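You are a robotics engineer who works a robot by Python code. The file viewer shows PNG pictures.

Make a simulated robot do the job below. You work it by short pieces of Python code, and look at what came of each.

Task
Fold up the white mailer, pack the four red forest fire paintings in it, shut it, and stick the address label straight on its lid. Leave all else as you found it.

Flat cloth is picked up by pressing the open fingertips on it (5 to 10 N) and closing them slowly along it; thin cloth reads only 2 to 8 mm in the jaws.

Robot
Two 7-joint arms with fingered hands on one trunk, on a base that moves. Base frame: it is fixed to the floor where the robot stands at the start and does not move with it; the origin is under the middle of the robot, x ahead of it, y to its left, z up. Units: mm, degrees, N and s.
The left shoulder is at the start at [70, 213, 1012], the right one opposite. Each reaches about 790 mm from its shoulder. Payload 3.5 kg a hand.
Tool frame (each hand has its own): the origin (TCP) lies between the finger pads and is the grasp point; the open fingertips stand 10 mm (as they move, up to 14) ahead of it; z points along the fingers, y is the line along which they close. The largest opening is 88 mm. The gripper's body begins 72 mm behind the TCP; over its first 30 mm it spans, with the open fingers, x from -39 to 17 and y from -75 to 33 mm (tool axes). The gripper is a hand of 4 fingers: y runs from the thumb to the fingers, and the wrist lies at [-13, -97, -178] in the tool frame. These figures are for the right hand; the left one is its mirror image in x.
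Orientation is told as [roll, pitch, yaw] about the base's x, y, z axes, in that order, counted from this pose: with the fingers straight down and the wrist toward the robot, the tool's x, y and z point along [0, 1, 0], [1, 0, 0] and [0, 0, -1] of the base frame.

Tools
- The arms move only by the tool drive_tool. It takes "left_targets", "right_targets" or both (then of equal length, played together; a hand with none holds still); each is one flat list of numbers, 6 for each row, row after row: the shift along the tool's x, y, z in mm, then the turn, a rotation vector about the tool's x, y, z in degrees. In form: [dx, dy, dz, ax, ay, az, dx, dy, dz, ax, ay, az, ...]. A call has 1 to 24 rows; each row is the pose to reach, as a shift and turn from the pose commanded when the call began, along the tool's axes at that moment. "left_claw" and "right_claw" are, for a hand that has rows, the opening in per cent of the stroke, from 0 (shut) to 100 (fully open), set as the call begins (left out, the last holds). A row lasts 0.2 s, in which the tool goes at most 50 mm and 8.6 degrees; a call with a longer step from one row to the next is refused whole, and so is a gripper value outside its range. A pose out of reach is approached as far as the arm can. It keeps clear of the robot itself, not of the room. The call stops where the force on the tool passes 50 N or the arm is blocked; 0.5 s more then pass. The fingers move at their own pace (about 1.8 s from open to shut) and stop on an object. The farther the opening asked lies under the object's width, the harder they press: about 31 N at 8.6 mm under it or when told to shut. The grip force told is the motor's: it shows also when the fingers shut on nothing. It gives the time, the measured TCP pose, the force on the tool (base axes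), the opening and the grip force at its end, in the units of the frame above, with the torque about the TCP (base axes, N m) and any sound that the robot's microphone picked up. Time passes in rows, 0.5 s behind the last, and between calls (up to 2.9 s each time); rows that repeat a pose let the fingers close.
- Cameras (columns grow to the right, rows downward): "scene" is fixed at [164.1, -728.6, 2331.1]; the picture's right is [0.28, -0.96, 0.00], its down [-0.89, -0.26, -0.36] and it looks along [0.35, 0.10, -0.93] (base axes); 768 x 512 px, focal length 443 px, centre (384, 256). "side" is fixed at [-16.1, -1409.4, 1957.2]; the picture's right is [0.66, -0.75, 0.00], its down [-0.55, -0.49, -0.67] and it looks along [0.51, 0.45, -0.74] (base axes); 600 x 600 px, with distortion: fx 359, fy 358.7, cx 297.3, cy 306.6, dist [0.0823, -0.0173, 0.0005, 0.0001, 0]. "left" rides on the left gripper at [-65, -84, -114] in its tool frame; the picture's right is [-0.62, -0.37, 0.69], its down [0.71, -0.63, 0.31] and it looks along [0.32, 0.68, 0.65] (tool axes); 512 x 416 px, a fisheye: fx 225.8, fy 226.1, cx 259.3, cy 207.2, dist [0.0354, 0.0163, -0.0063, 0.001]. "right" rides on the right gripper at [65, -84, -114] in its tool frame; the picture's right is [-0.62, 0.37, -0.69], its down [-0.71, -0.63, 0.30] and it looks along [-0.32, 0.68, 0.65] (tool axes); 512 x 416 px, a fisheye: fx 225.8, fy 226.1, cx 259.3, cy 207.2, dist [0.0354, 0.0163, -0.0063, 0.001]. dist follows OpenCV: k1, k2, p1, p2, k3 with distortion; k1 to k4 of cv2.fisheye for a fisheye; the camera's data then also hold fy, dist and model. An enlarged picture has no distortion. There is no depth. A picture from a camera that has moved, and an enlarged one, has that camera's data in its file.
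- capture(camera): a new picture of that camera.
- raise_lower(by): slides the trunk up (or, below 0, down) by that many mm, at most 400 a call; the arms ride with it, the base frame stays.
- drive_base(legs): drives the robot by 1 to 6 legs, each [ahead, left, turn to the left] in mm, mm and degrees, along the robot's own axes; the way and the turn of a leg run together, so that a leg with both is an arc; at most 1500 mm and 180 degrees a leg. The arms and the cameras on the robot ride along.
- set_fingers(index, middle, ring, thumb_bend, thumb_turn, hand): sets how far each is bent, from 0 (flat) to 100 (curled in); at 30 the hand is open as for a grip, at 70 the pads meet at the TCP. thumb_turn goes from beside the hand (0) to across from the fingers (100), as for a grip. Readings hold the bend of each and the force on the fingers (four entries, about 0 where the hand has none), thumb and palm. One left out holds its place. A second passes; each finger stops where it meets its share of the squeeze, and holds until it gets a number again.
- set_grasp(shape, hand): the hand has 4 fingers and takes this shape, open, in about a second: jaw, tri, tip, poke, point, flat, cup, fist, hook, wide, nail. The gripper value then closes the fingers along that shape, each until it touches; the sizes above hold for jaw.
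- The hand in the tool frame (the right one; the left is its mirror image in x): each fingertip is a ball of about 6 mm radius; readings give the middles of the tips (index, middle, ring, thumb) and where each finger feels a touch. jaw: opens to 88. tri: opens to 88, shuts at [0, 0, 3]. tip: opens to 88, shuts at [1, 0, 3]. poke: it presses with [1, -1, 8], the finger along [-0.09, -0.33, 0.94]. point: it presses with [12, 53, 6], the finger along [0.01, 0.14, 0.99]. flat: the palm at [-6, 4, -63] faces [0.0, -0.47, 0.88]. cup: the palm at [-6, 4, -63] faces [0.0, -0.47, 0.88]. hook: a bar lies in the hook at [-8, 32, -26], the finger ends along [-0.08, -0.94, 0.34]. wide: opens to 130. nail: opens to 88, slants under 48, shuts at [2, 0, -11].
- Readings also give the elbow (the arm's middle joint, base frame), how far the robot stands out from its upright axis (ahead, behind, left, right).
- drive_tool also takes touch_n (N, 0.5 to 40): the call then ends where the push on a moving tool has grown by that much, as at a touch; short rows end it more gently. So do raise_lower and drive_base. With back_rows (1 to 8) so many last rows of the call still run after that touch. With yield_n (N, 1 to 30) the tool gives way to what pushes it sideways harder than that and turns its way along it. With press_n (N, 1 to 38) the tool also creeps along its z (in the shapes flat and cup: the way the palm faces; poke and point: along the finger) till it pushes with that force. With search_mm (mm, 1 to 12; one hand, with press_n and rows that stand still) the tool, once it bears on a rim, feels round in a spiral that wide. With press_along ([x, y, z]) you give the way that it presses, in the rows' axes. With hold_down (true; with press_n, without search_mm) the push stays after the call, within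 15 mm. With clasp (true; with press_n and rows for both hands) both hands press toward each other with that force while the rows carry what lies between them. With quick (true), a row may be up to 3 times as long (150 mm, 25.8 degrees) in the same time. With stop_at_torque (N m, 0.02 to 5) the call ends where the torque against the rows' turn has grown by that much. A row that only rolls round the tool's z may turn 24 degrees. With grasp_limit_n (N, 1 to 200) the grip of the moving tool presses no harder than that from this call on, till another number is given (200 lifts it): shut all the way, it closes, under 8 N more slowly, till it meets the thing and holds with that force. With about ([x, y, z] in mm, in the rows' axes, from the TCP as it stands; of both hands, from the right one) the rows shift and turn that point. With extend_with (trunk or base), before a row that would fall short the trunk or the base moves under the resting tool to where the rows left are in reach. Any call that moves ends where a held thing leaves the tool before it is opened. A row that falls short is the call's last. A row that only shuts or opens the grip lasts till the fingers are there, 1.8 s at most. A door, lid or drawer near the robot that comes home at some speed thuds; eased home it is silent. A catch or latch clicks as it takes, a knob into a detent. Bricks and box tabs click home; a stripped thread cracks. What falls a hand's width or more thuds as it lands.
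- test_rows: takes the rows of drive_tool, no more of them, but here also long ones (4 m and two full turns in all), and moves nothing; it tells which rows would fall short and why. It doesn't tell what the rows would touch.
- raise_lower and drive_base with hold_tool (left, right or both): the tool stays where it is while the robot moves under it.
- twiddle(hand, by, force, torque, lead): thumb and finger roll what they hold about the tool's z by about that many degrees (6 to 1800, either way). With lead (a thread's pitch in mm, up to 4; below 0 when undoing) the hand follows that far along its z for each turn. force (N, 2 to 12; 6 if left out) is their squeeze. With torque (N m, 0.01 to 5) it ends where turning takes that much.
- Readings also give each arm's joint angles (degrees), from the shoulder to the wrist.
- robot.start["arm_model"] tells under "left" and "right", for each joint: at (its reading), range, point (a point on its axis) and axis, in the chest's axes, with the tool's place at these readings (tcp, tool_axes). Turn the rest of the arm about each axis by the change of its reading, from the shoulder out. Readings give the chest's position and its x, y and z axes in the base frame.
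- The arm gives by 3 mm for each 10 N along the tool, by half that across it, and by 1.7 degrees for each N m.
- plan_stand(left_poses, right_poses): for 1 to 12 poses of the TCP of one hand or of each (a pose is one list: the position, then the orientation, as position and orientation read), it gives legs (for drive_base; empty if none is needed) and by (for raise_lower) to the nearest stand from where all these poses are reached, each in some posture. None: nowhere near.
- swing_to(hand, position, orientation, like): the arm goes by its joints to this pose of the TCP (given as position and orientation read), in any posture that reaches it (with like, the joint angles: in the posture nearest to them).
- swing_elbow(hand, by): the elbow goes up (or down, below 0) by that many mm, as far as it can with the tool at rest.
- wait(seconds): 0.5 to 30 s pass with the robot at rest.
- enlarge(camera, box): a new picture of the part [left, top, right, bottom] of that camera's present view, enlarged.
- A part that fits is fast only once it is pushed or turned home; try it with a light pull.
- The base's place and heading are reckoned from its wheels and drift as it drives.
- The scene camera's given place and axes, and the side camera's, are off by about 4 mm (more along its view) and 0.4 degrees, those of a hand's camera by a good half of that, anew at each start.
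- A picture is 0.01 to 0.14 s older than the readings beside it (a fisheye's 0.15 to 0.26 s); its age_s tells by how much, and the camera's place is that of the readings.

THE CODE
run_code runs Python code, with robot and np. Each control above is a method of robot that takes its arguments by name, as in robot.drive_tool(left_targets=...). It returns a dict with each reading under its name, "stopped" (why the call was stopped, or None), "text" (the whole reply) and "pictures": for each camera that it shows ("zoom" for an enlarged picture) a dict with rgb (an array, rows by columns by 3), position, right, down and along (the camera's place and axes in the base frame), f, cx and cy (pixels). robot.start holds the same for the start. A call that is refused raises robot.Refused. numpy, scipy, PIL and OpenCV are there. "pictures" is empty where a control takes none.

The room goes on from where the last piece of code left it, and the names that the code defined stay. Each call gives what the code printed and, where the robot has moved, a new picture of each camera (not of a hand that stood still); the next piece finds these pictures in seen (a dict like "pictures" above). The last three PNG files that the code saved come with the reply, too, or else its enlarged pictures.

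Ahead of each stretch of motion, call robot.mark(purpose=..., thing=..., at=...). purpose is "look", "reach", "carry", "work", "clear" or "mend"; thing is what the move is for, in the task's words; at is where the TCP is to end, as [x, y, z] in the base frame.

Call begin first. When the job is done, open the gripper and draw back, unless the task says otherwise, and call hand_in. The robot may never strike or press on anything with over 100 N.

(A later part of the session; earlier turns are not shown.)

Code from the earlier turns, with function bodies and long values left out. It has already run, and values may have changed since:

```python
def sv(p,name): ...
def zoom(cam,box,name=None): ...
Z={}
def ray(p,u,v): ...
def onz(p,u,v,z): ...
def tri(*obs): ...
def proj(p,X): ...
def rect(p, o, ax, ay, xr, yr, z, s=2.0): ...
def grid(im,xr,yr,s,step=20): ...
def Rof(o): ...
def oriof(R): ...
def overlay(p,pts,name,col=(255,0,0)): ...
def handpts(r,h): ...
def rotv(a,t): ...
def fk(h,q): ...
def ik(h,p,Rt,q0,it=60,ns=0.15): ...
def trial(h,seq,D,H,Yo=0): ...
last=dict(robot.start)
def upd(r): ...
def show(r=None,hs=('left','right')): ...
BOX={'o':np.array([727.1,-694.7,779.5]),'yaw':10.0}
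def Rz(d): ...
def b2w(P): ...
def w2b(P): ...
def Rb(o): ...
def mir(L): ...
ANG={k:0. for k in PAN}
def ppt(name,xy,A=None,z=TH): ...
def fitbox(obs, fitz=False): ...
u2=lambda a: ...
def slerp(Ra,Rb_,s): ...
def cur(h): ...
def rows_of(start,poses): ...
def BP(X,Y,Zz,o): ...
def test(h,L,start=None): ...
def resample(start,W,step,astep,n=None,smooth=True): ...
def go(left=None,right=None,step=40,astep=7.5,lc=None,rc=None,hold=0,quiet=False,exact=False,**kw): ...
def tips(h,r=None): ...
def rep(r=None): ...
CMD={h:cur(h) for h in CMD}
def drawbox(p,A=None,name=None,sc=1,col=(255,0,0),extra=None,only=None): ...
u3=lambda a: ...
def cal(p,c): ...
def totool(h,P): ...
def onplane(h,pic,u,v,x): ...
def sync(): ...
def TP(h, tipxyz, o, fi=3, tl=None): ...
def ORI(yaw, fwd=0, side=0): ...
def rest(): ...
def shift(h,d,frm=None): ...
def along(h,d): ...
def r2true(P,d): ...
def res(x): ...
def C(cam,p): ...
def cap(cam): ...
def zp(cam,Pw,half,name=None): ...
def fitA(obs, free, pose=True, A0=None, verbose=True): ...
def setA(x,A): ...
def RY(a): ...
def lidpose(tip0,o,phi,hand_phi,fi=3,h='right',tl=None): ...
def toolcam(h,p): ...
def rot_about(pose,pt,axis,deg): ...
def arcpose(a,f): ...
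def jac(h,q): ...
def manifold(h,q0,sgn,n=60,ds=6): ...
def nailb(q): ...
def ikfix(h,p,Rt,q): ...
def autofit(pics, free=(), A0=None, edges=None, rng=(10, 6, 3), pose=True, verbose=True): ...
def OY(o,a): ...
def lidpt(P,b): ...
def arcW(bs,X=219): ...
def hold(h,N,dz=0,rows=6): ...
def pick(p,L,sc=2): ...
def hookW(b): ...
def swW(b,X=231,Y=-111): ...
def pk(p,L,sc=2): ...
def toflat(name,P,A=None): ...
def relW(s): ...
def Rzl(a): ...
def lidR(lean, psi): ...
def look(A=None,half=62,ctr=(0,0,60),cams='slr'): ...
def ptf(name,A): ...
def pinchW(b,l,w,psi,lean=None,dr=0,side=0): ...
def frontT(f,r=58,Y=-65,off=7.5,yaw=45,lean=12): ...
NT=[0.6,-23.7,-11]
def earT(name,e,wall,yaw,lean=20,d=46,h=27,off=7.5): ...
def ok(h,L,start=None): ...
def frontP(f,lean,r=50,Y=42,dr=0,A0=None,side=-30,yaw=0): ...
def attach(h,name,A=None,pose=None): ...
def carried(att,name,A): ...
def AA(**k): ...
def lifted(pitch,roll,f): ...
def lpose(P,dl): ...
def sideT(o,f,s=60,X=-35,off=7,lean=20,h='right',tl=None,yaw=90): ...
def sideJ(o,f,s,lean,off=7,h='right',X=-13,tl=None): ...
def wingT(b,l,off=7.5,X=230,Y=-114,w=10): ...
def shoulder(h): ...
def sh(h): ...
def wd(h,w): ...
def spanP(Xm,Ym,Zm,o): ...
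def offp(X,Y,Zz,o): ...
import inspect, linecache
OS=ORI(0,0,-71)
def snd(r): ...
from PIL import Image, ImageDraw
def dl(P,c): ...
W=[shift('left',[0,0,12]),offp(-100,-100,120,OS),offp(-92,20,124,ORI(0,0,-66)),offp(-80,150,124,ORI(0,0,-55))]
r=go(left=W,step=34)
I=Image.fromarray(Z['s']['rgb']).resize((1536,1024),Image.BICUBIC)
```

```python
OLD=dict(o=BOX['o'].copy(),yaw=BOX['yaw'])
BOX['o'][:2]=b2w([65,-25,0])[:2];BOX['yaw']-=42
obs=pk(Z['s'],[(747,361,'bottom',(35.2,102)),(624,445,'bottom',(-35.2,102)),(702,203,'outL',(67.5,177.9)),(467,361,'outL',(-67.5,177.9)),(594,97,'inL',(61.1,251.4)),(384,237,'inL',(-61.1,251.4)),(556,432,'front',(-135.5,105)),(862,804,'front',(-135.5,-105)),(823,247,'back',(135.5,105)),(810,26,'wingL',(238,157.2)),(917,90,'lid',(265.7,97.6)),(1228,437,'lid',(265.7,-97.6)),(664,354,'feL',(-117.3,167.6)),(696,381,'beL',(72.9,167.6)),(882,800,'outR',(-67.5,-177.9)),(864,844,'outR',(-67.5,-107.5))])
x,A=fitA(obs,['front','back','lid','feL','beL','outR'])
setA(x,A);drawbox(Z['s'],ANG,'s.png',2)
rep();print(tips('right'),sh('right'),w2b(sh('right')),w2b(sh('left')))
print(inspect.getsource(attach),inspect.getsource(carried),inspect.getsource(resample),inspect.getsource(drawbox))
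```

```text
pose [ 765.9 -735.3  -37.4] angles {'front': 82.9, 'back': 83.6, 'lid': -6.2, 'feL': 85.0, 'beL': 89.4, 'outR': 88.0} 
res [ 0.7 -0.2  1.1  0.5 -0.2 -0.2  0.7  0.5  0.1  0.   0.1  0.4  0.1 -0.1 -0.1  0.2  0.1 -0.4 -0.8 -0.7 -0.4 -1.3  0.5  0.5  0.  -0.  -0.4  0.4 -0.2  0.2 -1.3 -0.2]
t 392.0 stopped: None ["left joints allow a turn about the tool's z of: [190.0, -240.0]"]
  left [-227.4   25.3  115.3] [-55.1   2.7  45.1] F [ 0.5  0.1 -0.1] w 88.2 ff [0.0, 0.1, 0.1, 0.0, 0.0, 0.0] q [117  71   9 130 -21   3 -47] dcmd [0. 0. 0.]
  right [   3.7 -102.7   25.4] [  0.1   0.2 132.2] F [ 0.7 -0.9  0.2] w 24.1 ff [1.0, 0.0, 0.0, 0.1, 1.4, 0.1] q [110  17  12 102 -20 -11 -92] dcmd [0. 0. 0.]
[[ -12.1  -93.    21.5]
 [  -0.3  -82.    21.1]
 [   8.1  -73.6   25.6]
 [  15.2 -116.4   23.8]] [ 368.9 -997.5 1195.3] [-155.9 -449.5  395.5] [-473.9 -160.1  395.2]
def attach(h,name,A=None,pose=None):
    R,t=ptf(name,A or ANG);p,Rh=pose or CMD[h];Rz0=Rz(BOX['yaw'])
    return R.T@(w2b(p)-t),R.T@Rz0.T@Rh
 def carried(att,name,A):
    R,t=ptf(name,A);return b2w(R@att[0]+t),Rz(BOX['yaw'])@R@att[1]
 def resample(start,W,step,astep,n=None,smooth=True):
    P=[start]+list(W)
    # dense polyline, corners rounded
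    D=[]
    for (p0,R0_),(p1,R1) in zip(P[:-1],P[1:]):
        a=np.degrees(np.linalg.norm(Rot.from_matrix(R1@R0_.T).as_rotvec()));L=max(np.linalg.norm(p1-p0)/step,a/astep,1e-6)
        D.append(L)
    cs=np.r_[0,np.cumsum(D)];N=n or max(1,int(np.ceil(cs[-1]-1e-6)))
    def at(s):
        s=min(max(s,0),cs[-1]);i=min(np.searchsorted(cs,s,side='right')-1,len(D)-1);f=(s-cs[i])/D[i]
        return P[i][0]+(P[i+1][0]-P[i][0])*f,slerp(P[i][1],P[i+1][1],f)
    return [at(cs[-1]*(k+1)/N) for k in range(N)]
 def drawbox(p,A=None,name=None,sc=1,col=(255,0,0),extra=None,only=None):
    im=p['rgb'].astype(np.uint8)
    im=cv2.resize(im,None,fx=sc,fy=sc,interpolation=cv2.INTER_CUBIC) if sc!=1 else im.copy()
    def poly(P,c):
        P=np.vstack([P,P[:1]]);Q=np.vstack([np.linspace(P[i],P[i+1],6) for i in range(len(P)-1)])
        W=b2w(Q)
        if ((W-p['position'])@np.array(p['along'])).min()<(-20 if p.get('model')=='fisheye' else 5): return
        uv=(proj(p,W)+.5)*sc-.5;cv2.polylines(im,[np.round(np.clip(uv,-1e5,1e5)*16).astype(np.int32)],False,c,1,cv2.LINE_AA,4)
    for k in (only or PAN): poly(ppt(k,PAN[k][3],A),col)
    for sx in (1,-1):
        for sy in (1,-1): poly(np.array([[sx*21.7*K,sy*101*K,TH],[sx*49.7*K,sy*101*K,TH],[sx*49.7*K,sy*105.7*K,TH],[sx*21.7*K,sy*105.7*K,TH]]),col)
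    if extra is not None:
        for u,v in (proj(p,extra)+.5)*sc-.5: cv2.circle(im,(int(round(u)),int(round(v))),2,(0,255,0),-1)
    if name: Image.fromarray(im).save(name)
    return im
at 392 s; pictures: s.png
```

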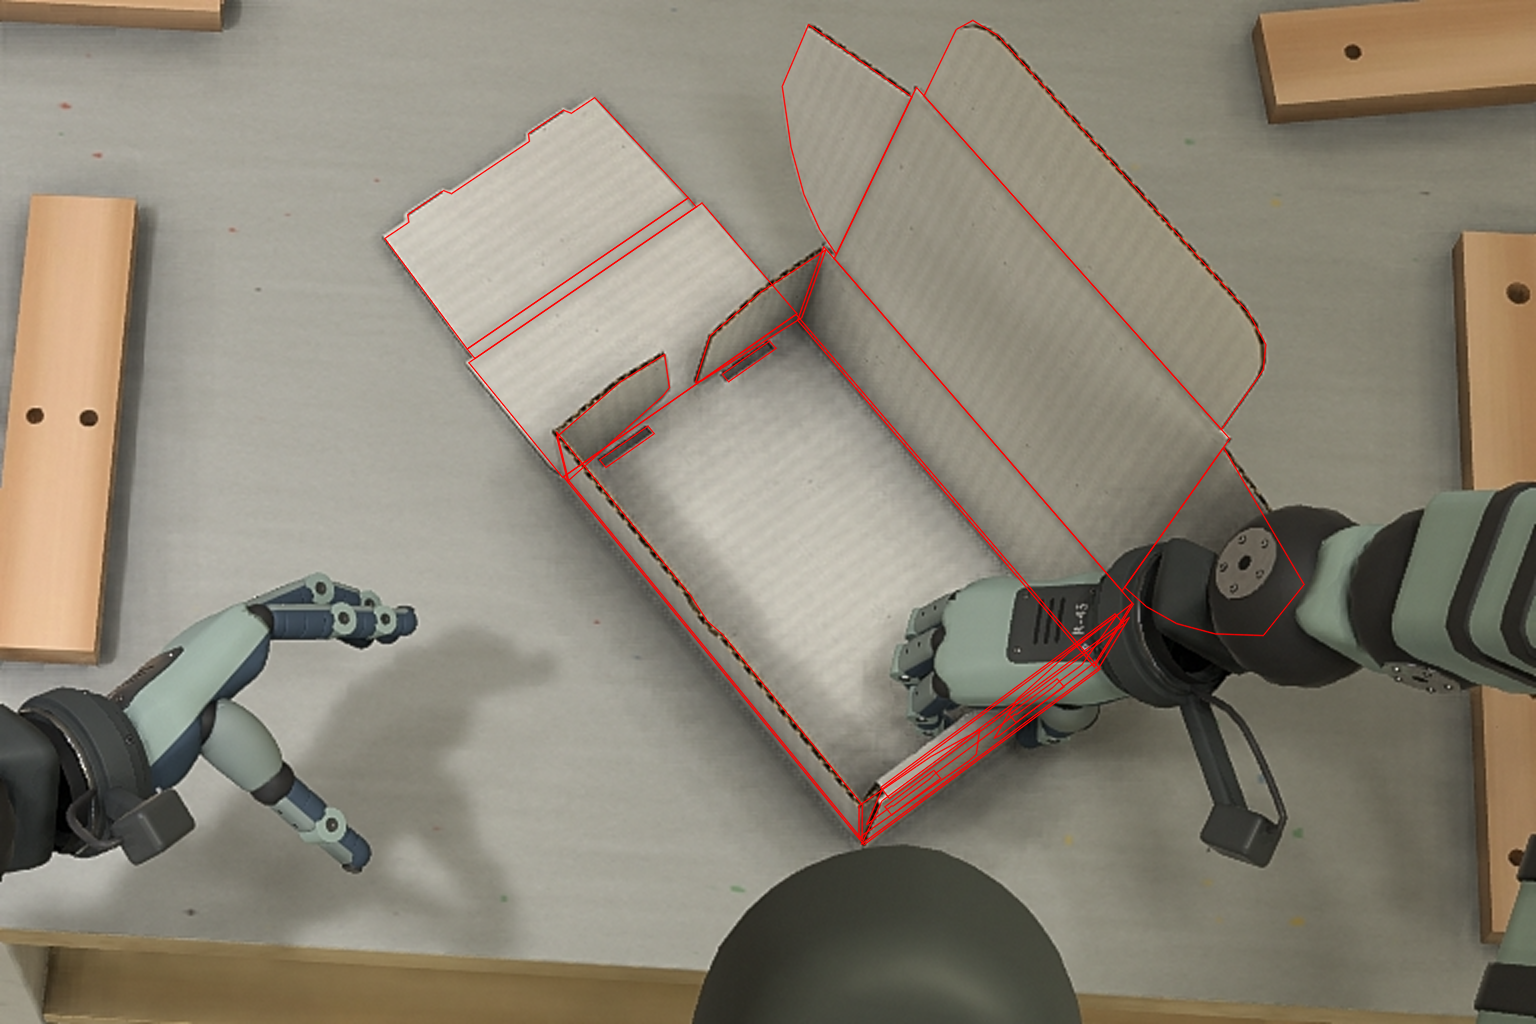

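```python
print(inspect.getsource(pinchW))
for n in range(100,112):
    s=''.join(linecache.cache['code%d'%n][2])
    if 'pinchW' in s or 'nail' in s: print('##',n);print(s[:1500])
for yw in (0,10,20):
    w=BP(-72,-56,50,ORI(yw,0));W=[shift('right',[0,0,70]),BP(-72,-56,100,ORI(yw,0)),w]
    print(yw,wd('right',w),ok('right',W))
```

```text
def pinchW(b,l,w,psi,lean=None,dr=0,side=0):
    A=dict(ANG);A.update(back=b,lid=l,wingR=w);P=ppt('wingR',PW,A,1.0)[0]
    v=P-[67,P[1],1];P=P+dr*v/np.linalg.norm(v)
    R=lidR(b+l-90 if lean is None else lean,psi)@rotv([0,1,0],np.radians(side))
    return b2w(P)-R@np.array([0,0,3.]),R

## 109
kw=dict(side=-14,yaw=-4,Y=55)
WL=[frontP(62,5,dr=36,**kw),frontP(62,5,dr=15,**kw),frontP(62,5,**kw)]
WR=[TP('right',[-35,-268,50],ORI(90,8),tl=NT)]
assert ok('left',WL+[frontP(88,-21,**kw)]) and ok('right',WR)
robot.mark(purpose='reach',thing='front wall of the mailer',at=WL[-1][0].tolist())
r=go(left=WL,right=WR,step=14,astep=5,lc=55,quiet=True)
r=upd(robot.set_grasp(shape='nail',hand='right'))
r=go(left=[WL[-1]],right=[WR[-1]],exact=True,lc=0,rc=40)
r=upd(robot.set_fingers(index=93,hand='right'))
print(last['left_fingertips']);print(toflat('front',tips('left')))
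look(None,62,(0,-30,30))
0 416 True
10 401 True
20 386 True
at 392 s; pictures: scene, side
```

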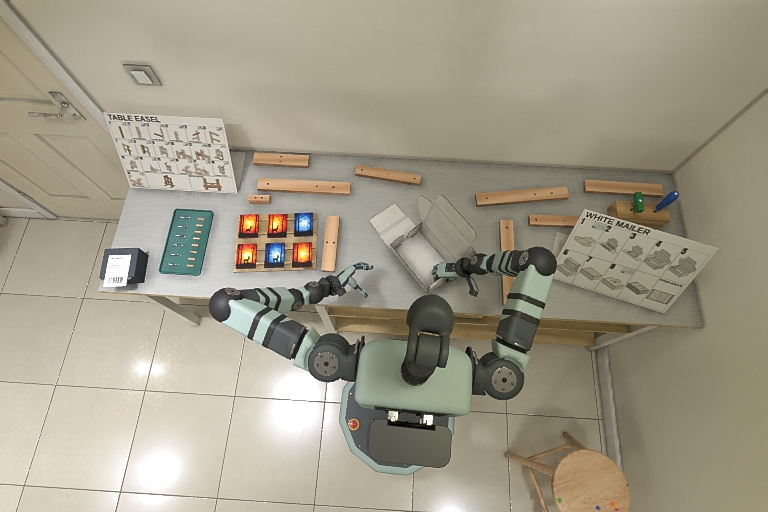

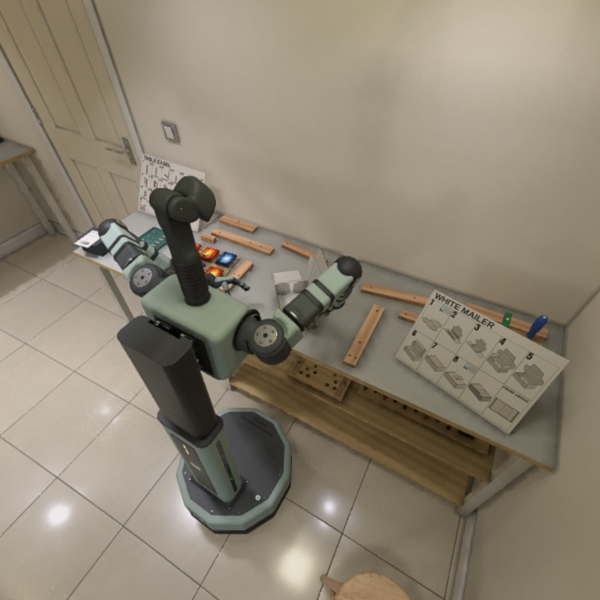

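```python
import contextlib
@contextlib.contextmanager
def inframe(F):
    s=dict(o=BOX['o'].copy(),yaw=BOX['yaw']);BOX['o']=np.array(F['o'],float);BOX['yaw']=F['yaw']
    try: yield
    finally: BOX.update(s)
with inframe(OLD): TGT=dict(o=b2w([0,-22,0]),yaw=10.5)
NTL=[-NT[0],NT[1],NT[2]]
WR=[BP(2,-103,46,ORI(112)),BP(-2,-103,94,ORI(95)),BP(-40,-85,106,ORI(50)),BP(-70,-58,98,ORI(9)),BP(-73,-56,80,ORI(0)),BP(-73,-56,52,ORI(0))]
with inframe(TGT):
    WL=[BP(-65,215,120,ORI(-35,5,-35)),BP(-45,245,100,ORI(-70,8,-12)),TP('left',[-35,272,62],ORI(-90,10),tl=NTL)]
print([wd('left',w) for w in WL],[wd('right',w) for w in WR])
assert ok('left',WL) and ok('right',WR)
robot.mark(purpose='mend',thing='front wall of the mailer (take it to turn the box back)',at=WR[-1][0].tolist())
r=go(left=WL,right=WR,step=22,astep=8,rc=48,grasp_limit_n=200)
r=upd(robot.set_grasp(shape='nail',hand='left'))
rest();print(tips('right'))
look(None,62,(0,40,40),cams='sr')
```

```text
[349, 390, 422] [375, 330, 310, 383, 405, 415]
t 396.9 stopped: None ["left joints allow a turn about the tool's z of: [110.0, -100.0]", "right joints allow a turn about the tool's z of: [10.0, -230.0]"]
  left [-257.5  100.5   54.2] [  0.1  -9.9 -42.4] F [-0.3  0.5  0.2] w 88.2 ff [0.0, 0.1, 0.1, 0.1, 0.0, 0.0] q [ 116   43    6  101  -19  -35 -115] dcmd [-2.1 -1.5 -1.1]
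  right [-73.5 -57.9  54. ] [ 0.1 -0.1 -0.1] F [-0.4 -0.8  0.3] w 42.6 ff [0.0, 0.0, 0.0, 0.0, 0.1, 0.0] q [104 -23  49  95  78   2  72] dcmd [-0.5 -1.9  2. ]
[[ -48.1  -51.4   48.7]
 [ -48.   -66.3   47.6]
 [ -48.1  -79.7   52.5]
 [-103.   -56.7   50.1]]
at 398 s; pictures: scene, right, left, side, s.png, r.png
```

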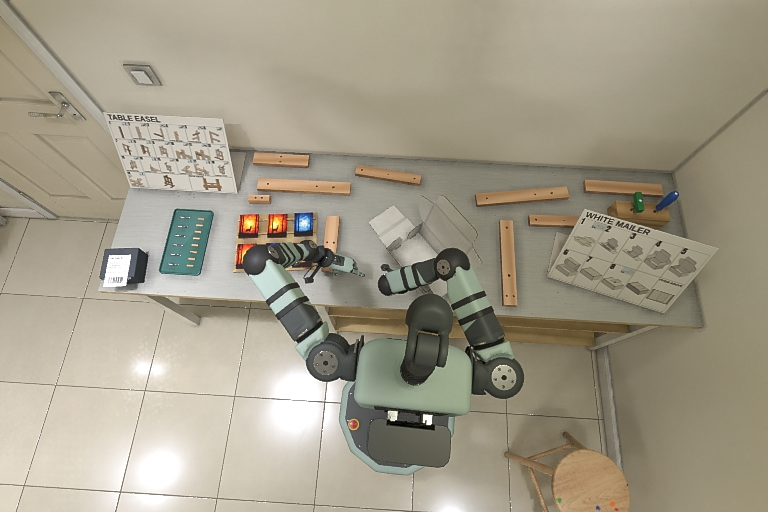

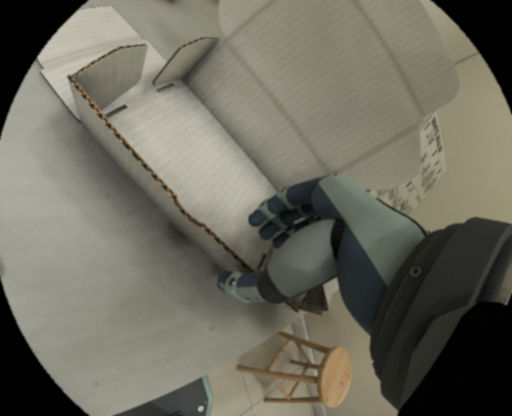

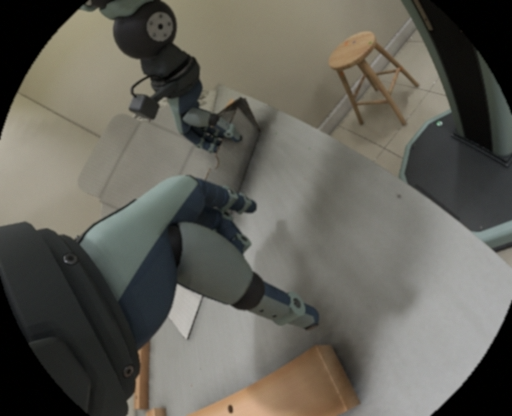

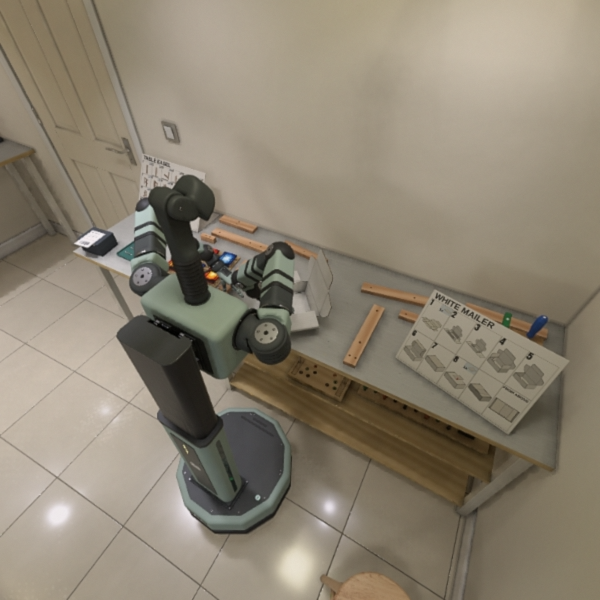

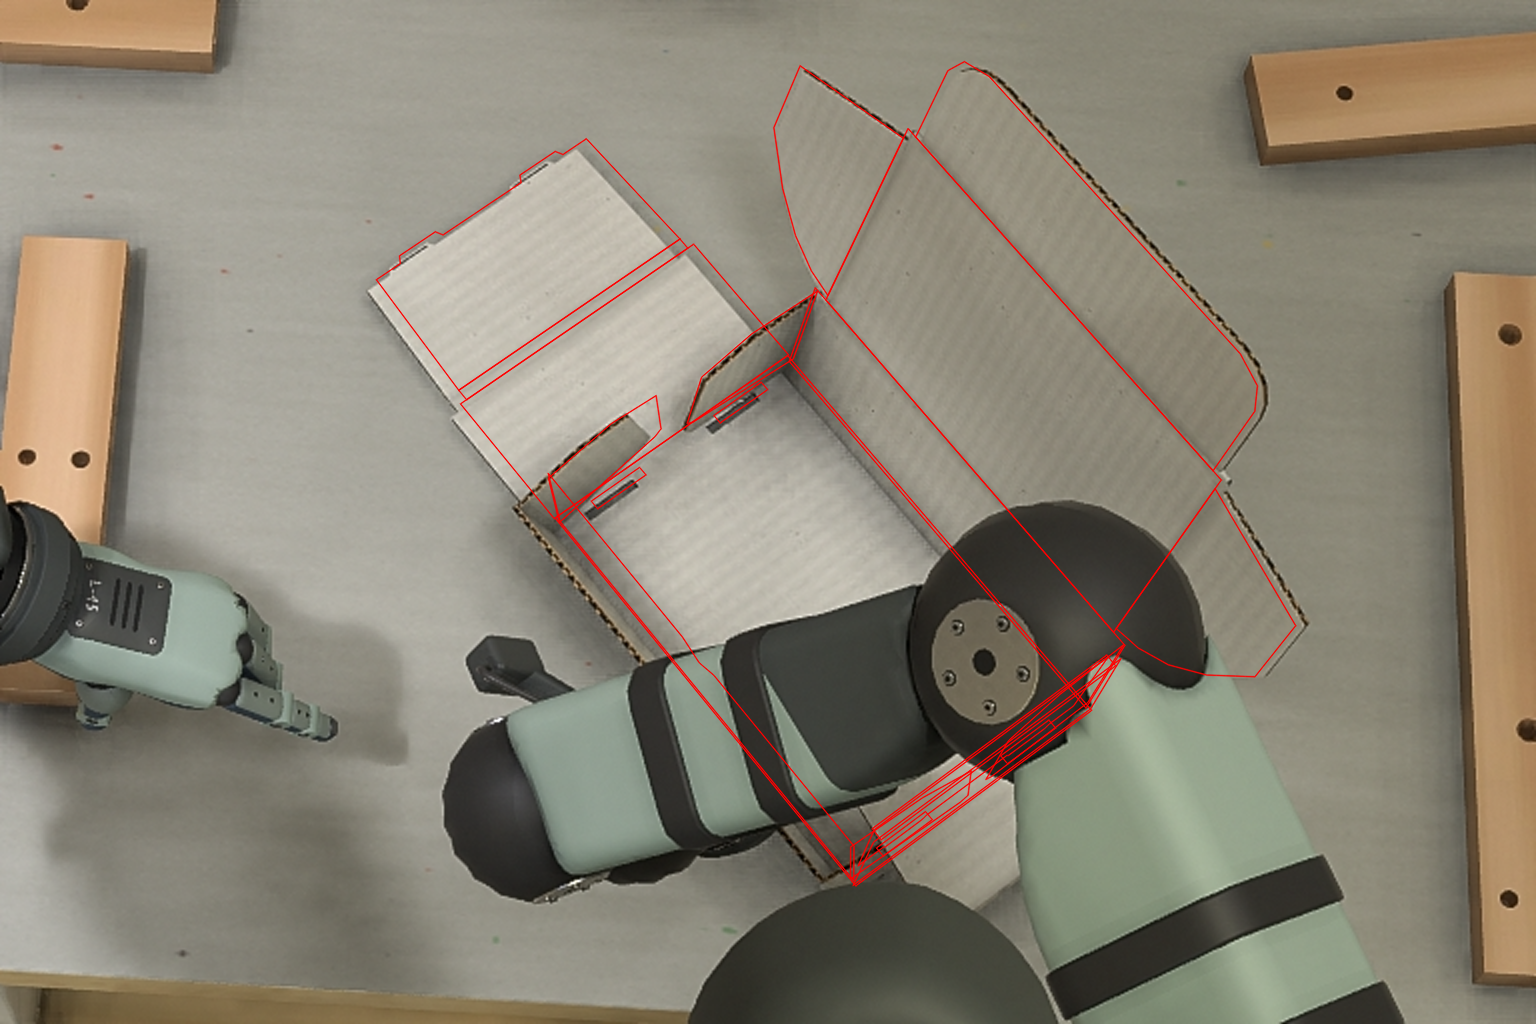

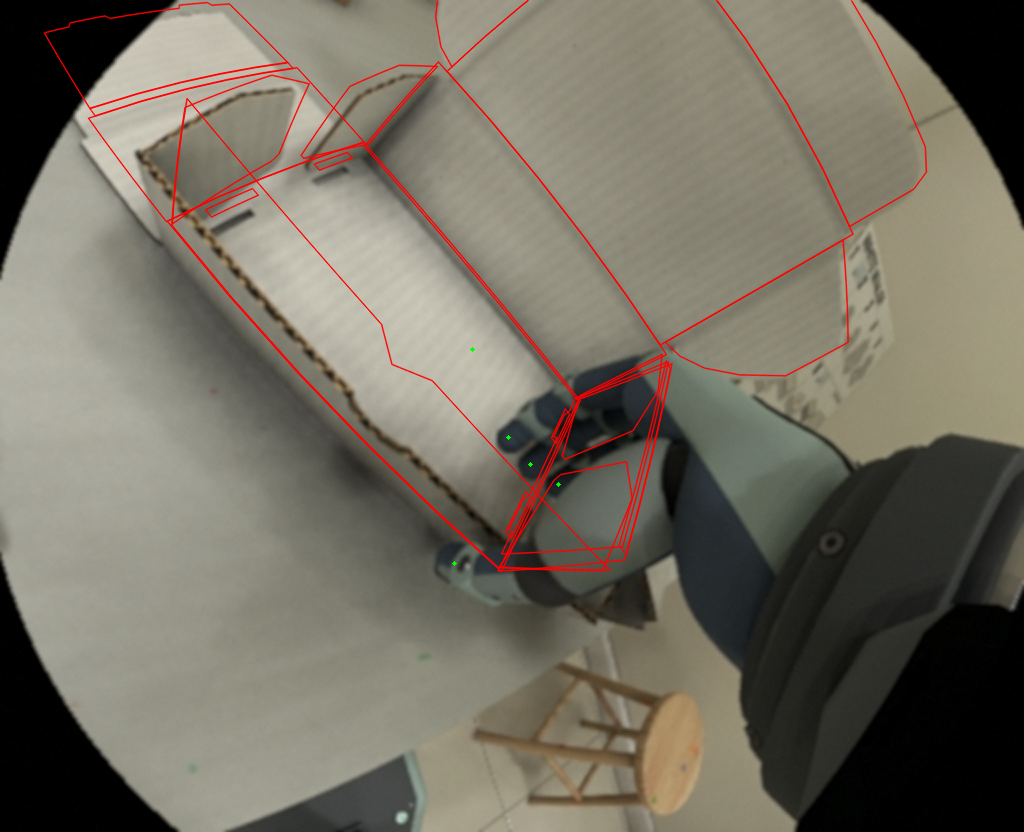

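```python
obs=pk(Z['s'],[(733,413,'bottom',(35.2,102)),(612,499,'bottom',(-35.2,102)),(452,420,'outL',(-67.5,177.9)),(578,150,'inL',(61.1,251.4)),(368,292,'inL',(-61.1,251.4)),(515,508,'front',(-135.5,105)),(820,879,'front',(-135.5,-105)),(820,291,'back',(135.5,105)),(804,70,'wingL',(238,157.2)),(1308,624,'wingR',(238,-157.2)),(913,132,'lid',(265.7,97.6)),(1229,478,'lid',(265.7,-97.6)),(628,415,'feL',(-117.3,167.6)),(684,429,'beL',(72.9,167.6))])
x,A=fitA(obs,['front','back','lid','feL','beL'])
setA(x,A);ANG.update(outR=48,topR=35,inR=72)
rest();rep();print(tips('right'),toflat('front',tips('right')))
drawbox(Z['r'],ANG,'r.png',2,extra=handpts(last,'right'))
p5=zp('side',b2w([0,-110,35]),28);drawbox(p5,ANG,'d.png',2)
p3=zp('left',b2w([-30,-100,50]),55);drawbox(p3,ANG,'c.png',2)
```

```text
pose [ 760.1 -734.4  -37. ] angles {'front': 70.6, 'back': 77.6, 'lid': -0.6, 'feL': 85.7, 'beL': 90.1} 
res [ 0.2  0.  -0.1  0.3  0.4 -1.5 -0.6 -0.  -0.2  0.3  0.  -0.1  1.3  0.5 -0.2 -0.2  0.2 -0.5 -1.3  0.3  0.3 -0.6  0.3  0.6 -0.6  0.5  0.3 -0.3]
t 397.8 stopped: None []
  left [-249.4  105.7   55.2] [  0.3 -10.1 -42.9] F [-0.1  0.4  0.8] w 83.0 ff [0.0, 0.0, 0.0, 0.0, 0.1, 0.1] q [ 116   43    6  101  -19  -35 -115] dcmd [0. 0. 0.]
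  right [-70.1 -53.5  52.4] [ 0.2  0.1 -0.5] F [0.2 0.3 0.3] w 42.6 ff [0.0, 0.0, 0.0, 0.1, 0.1, 0.1] q [104 -23  49  95  78   2  72] dcmd [0. 0. 0.]
[[-43.4 -48.3  48.7]
 [-43.4 -63.2  47.6]
 [-43.6 -76.6  52.5]
 [-98.3 -53.1  50.1]] [[-104.2  -48.3   39.2]
 [-103.2  -63.2   38.8]
 [-107.8  -76.6   40.2]
 [-123.7  -53.1  -12.2]]
at 398 s; pictures: r.png, d.png, c.png
```

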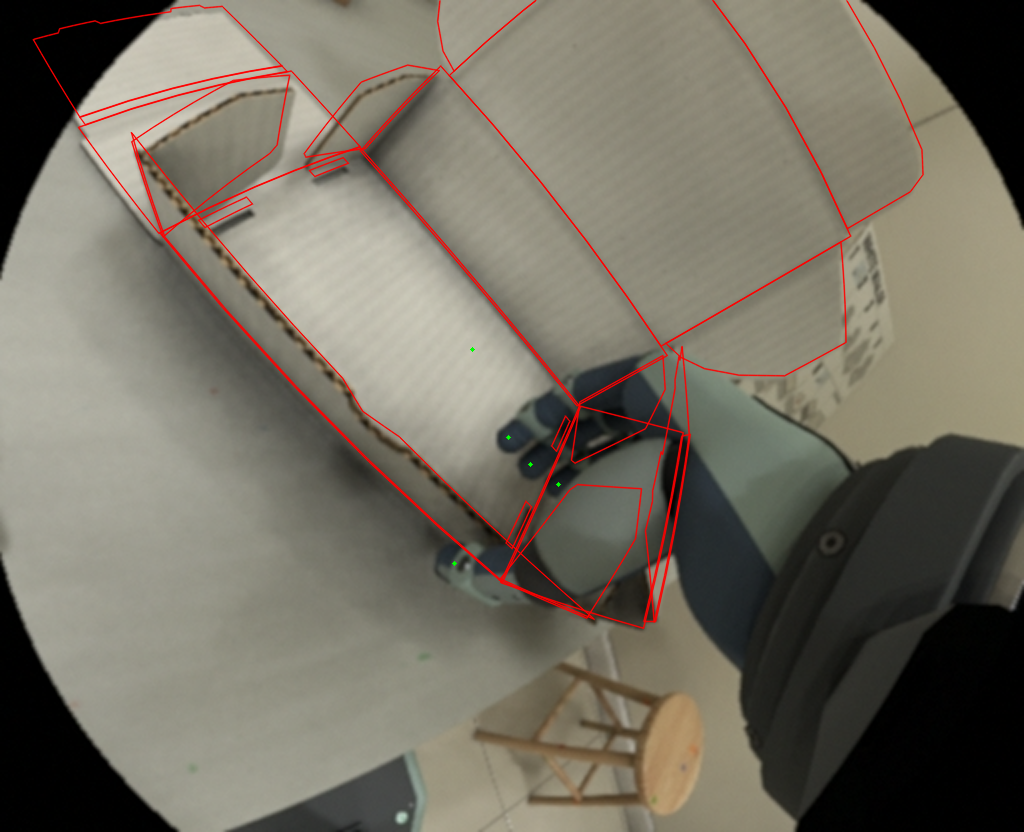

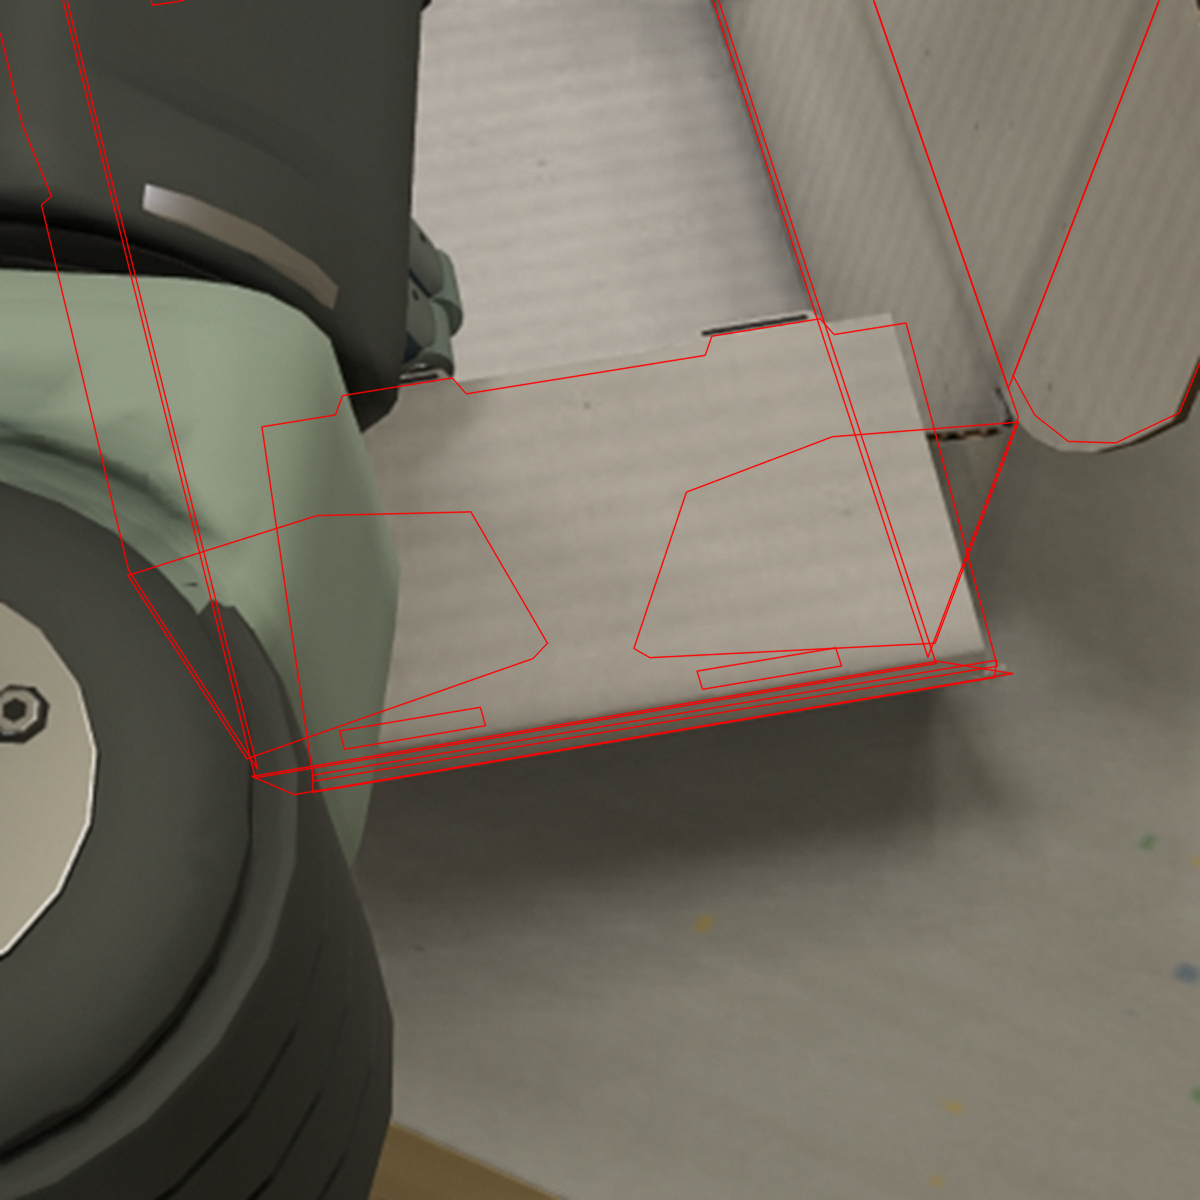

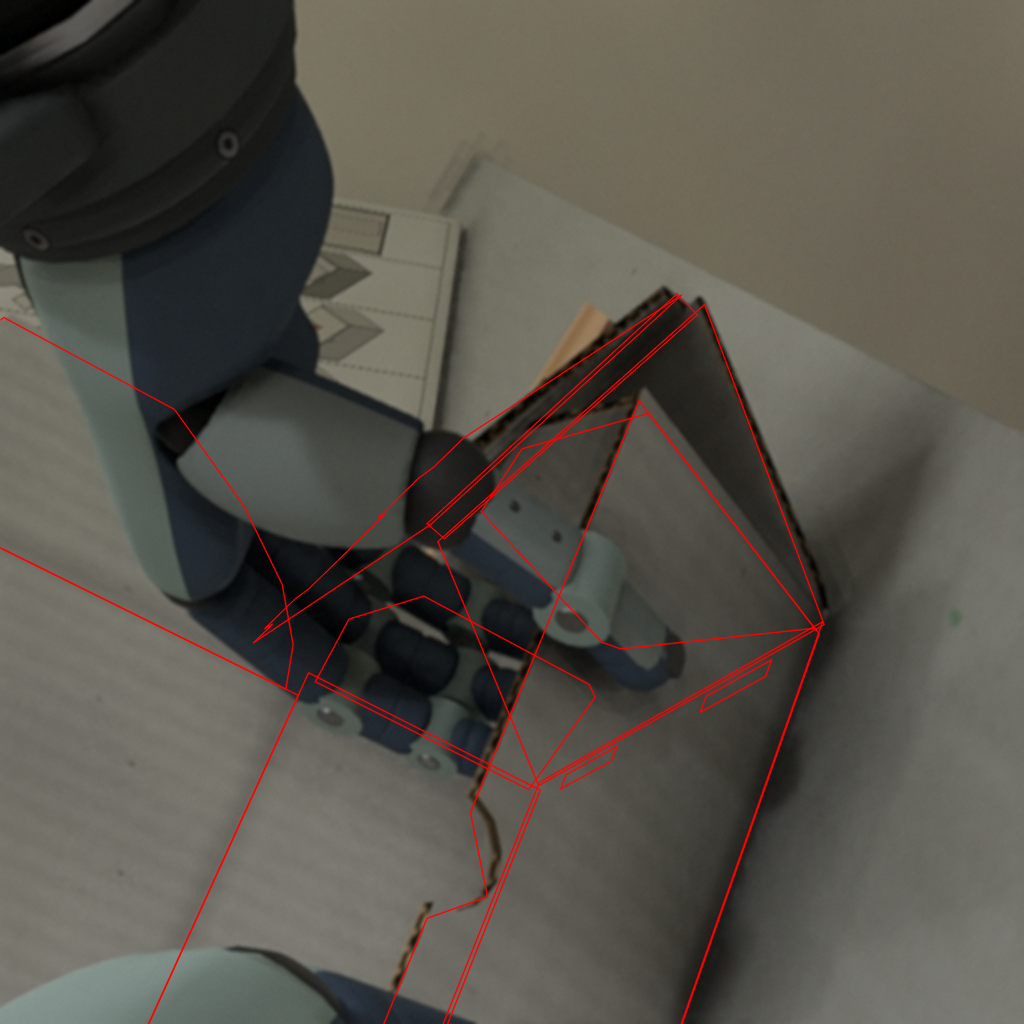

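```python
ANG.update(outR=49,topR=32,inR=71)
WR=[BP(-76,-55,51.5,ORI(0,0)),BP(-80,-56,51,ORI(0,0))]+[BP(-80,-56,51,ORI(0,0))]*4
WL=[CMD['left']]*len(WR)
assert ok('right',WR)
r=go(left=WL,right=WR,exact=True,rc=0,lc=40)
r=upd(robot.set_fingers(index=93,hand='left'))
rest();print(toflat('front',tips('right')),last['right_finger forces'],last['left_fingertips'])
look(None,62,(0,40,40),cams='sr')
```

```text
t 399.5 stopped: None ["left joints allow a turn about the tool's z of: [110.0, -100.0]", "right joints allow a turn about the tool's z of: [0.0, -230.0]"]
  left [-251.5  105.5   54.2] [  0.1  -9.9 -42.8] F [0.2 0.1 0.6] w 36.0 ff [0.0, 0.1, 0.0, 0.0, 0.0, 0.0] q [ 115   43    6  101  -19  -35 -115] dcmd [-2.  -0.3 -0.9]
  right [-78.5 -58.1  52. ] [ 0.  0. -0.] F [-0.7  0.2  1.6] w 0.1 ff [0.0, 1.5, 0.0, 0.0, 1.8, 0.1] q [103 -24  51  95  80   2  73] dcmd [ 1.5 -2.1  1. ]
[[-114.5  -51.     8.6]
 [-114.8  -64.8    5.2]
 [-118.9  -79.3    5.1]
 [-118.4  -54.    -1.2]] [16.5, 9.6, 2.5, 0.0, 27.6, 0.0] [[-4.1, -8.9, -32.8], [6.5, -2.8, -39.2], [19.9, -6.2, -46.2], [-0.7, -23.2, -10.8]]
at 401 s; pictures: scene, right, left, side, s.png, r.png
```

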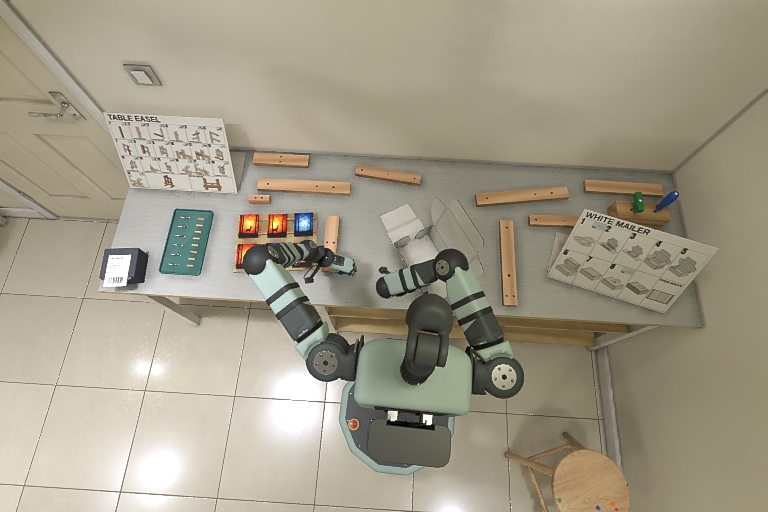

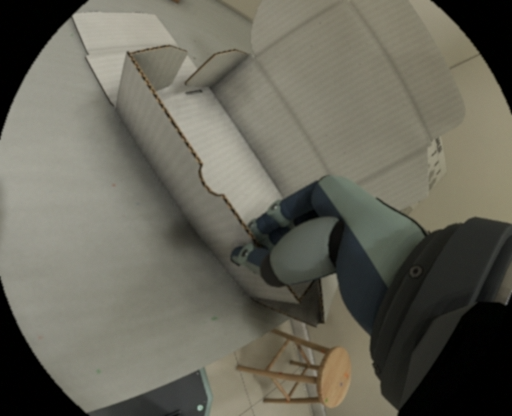

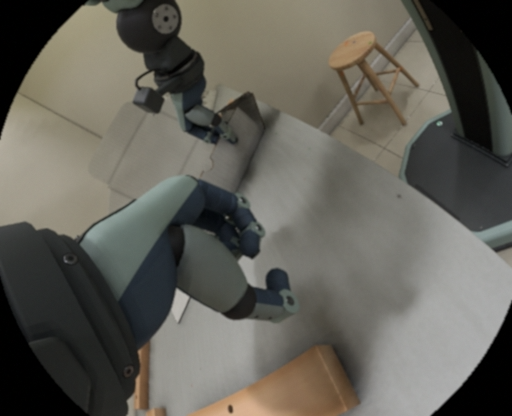

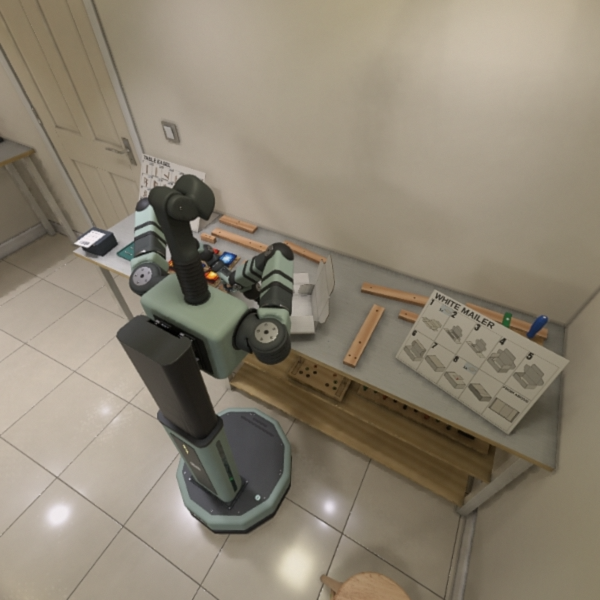

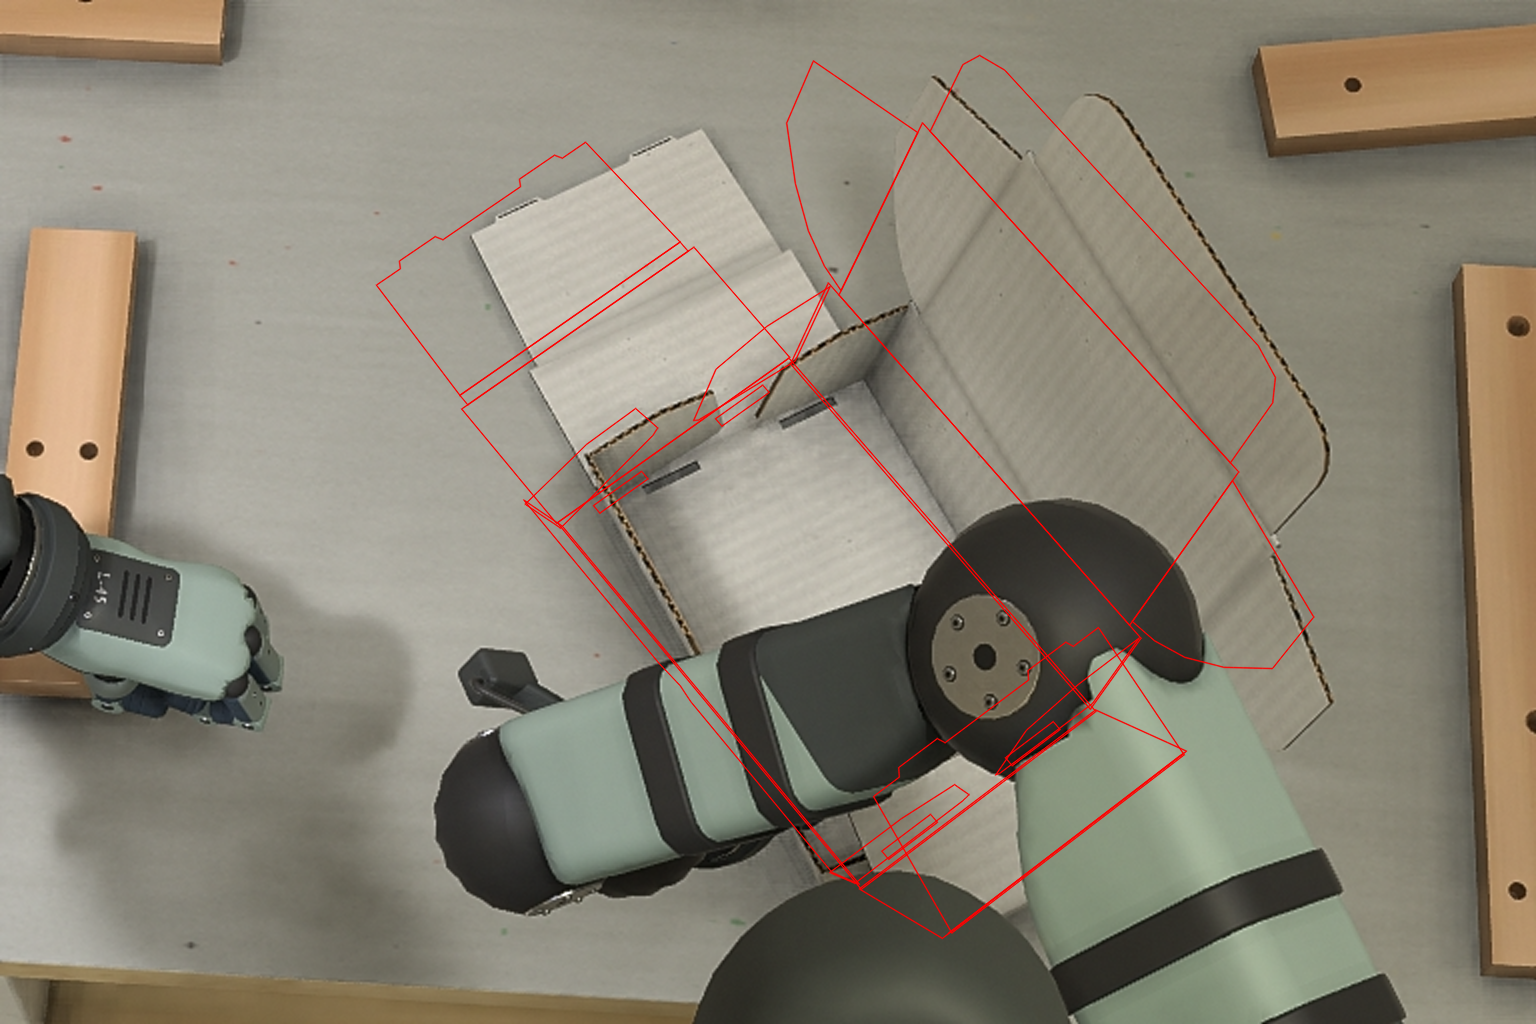

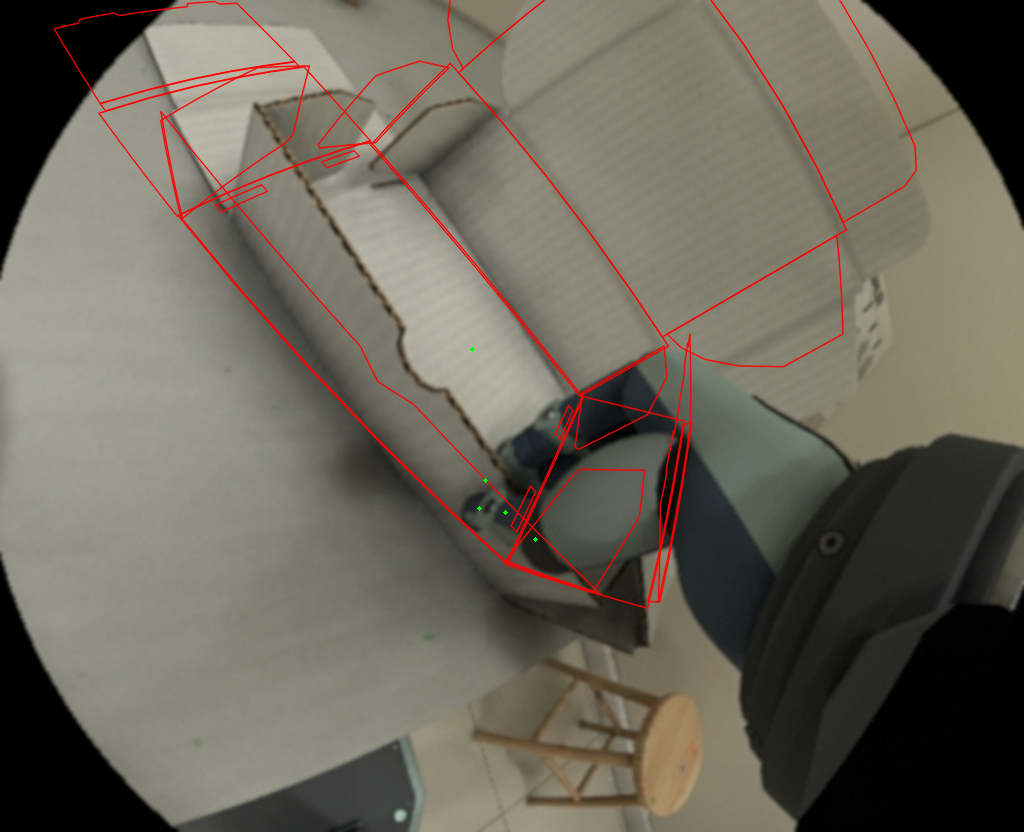

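```python
BOX['yaw']-=10
obs=pk(Z['s'],[(808,412,'bottom',(35.2,102)),(672,477,'bottom',(-35.2,102)),(530,372,'outL',(-67.5,177.9)),(790,250,'outL',(67.5,177.9)),(703,129,'inL',(61.1,251.4)),(471,236,'inL',(-61.1,251.4)),(588,457,'front',(-135.5,105)),(822,871,'front',(-135.5,-105)),(913,303,'back',(135.5,105)),(934,76,'wingL',(238,157.2)),(1333,702,'wingR',(238,-157.2)),(1031,153,'lid',(265.7,97.6)),(1279,542,'lid',(265.7,-97.6)),(713,393,'feL',(-117.3,167.6)),(757,416,'beL',(72.9,167.6))])
x,A=fitA(obs,['front','back','lid','feL','beL','pitch','dz'])
x,A=fitA(obs,['front','back','lid','feL','beL'])
setA(x,A);rest();rep();print(toflat('front',tips('right')))
```

```text
pose [ 756.  -747.9  -47.1] angles {'front': 78.8, 'back': 75.5, 'lid': -1.1, 'feL': 85.9, 'beL': 89.8, 'pitch': 0.1, 'dz': -1.3} 
res [ 0.2  0.4  0.2  0.4  0.7 -0.4 -0.   0.1 -0.3  0.6 -0.1  0.3 -0.3 -0.4  0.4 -0.1 -0.  -0.3  0.3 -0.4 -1.2 -0.1 -0.3 -1.1  0.7  0.8 -0.4  0.3 -0.1  0. ]
pose [ 755.3 -747.9  -47.1] angles {'front': 79.0, 'back': 75.5, 'lid': -1.1, 'feL': 85.8, 'beL': 89.9} 
res [ 0.2  0.3  0.1  0.4  0.6 -0.4  0.  -0.1 -0.3  0.4 -0.2  0.3 -0.3 -0.4  0.5  0.1 -0.  -0.4  0.3 -0.5 -1.1  0.1 -0.3 -1.2  0.7  0.9 -0.4  0.2 -0.1  0. ]
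t 400.8 stopped: None []
  left [-270.8   72.8   55.1] [  0.3 -10.1 -32.8] F [ 0.4 -0.1  0.1] w 12.1 ff [0.1, 0.0, 0.1, 0.0, 0.0, 0.0] q [ 115   43    6  101  -19  -35 -115] dcmd [0. 0. 0.]
  right [-75.1 -56.7  51.2] [ 0.2 -0.2 10.2] F [0.5 0.2 1.8] w 0.1 ff [16.5, 9.6, 2.5, 0.0, 27.6, 0.0] q [103 -24  51  95  80   2  73] dcmd [0. 0. 0.]
[[-114.4  -50.8    5.1]
 [-113.7  -65.     4.1]
 [-117.3  -79.6    5.9]
 [-116.7  -55.7   -4.6]]
at 401 s; pictures: none, as the robot has not moved
```

```python
pb=w2b(CMD['right'][0]);Rbx=Rz(-BOX['yaw'])@CMD['right'][1];F0=dict(o=BOX['o'].copy(),yaw=BOX['yaw'])
def hp(F,pitch,pb=pb,Rbx=Rbx):
    Q=rotv([0,1,0],np.radians(pitch));c=np.array([67,0,0.]);p=c+Q@(pb-c)
    return np.array(F['o'])+Rz(F['yaw'])@p,Rz(F['yaw'])@Q@Rbx
def mixF(a,b,f): return dict(o=a['o']*(1-f)+b['o']*f,yaw=a['yaw']*(1-f)+b['yaw']*f)
WR=[hp(mixF(F0,TGT,f),p) for f,p in ((0.02,3),(0.12,5),(0.3,6),(0.5,7),(0.7,9),(0.88,11.5),(1,13))]
print([wd('right',w) for w in WR]);assert ok('right',WR)
robot.mark(purpose='carry',thing='mailer (turn it back square, front raised)',at=WR[-1][0].tolist())
r=go(right=WR,step=14,astep=4.5,hold=1)
BOX['o']=TGT['o'].copy();BOX['yaw']=TGT['yaw']
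def pitched(p,**k): return AA(pitch=p,dz=67*np.sin(np.radians(p)),**k)
rest();look(pitched(13),62,(0,40,40),cams='slr')
```

```text
[401, 380, 352, 327, 312, 308, 311]
t 404.0 stopped: None ["right joints allow a turn about the tool's z of: [120.0, -190.0]"]
  left [-272.3   71.8   54.3] [ -0.   -9.9 -32.7] F [ 0.6  0.5 -0.4] w 14.0 ff [0.0, 0.0, 0.0, 0.0, 0.0, 0.0] q [ 116   43    6  101  -19  -36 -115] dcmd [-1.4 -0.9 -0.8]
  right [ -26.6 -110.6   82.1] [ 2.5 12.5 68.3] F [ 0.5 -0.8 -0.4] w 0.1 ff [19.6, 7.9, 1.0, 0.1, 28.4, 0.0] q [117  13  43 128  42  25   3] dcmd [ 1.8 -0.4  0.3]
at 404 s; pictures: scene, right, side, s.png, l.png, r.png
```

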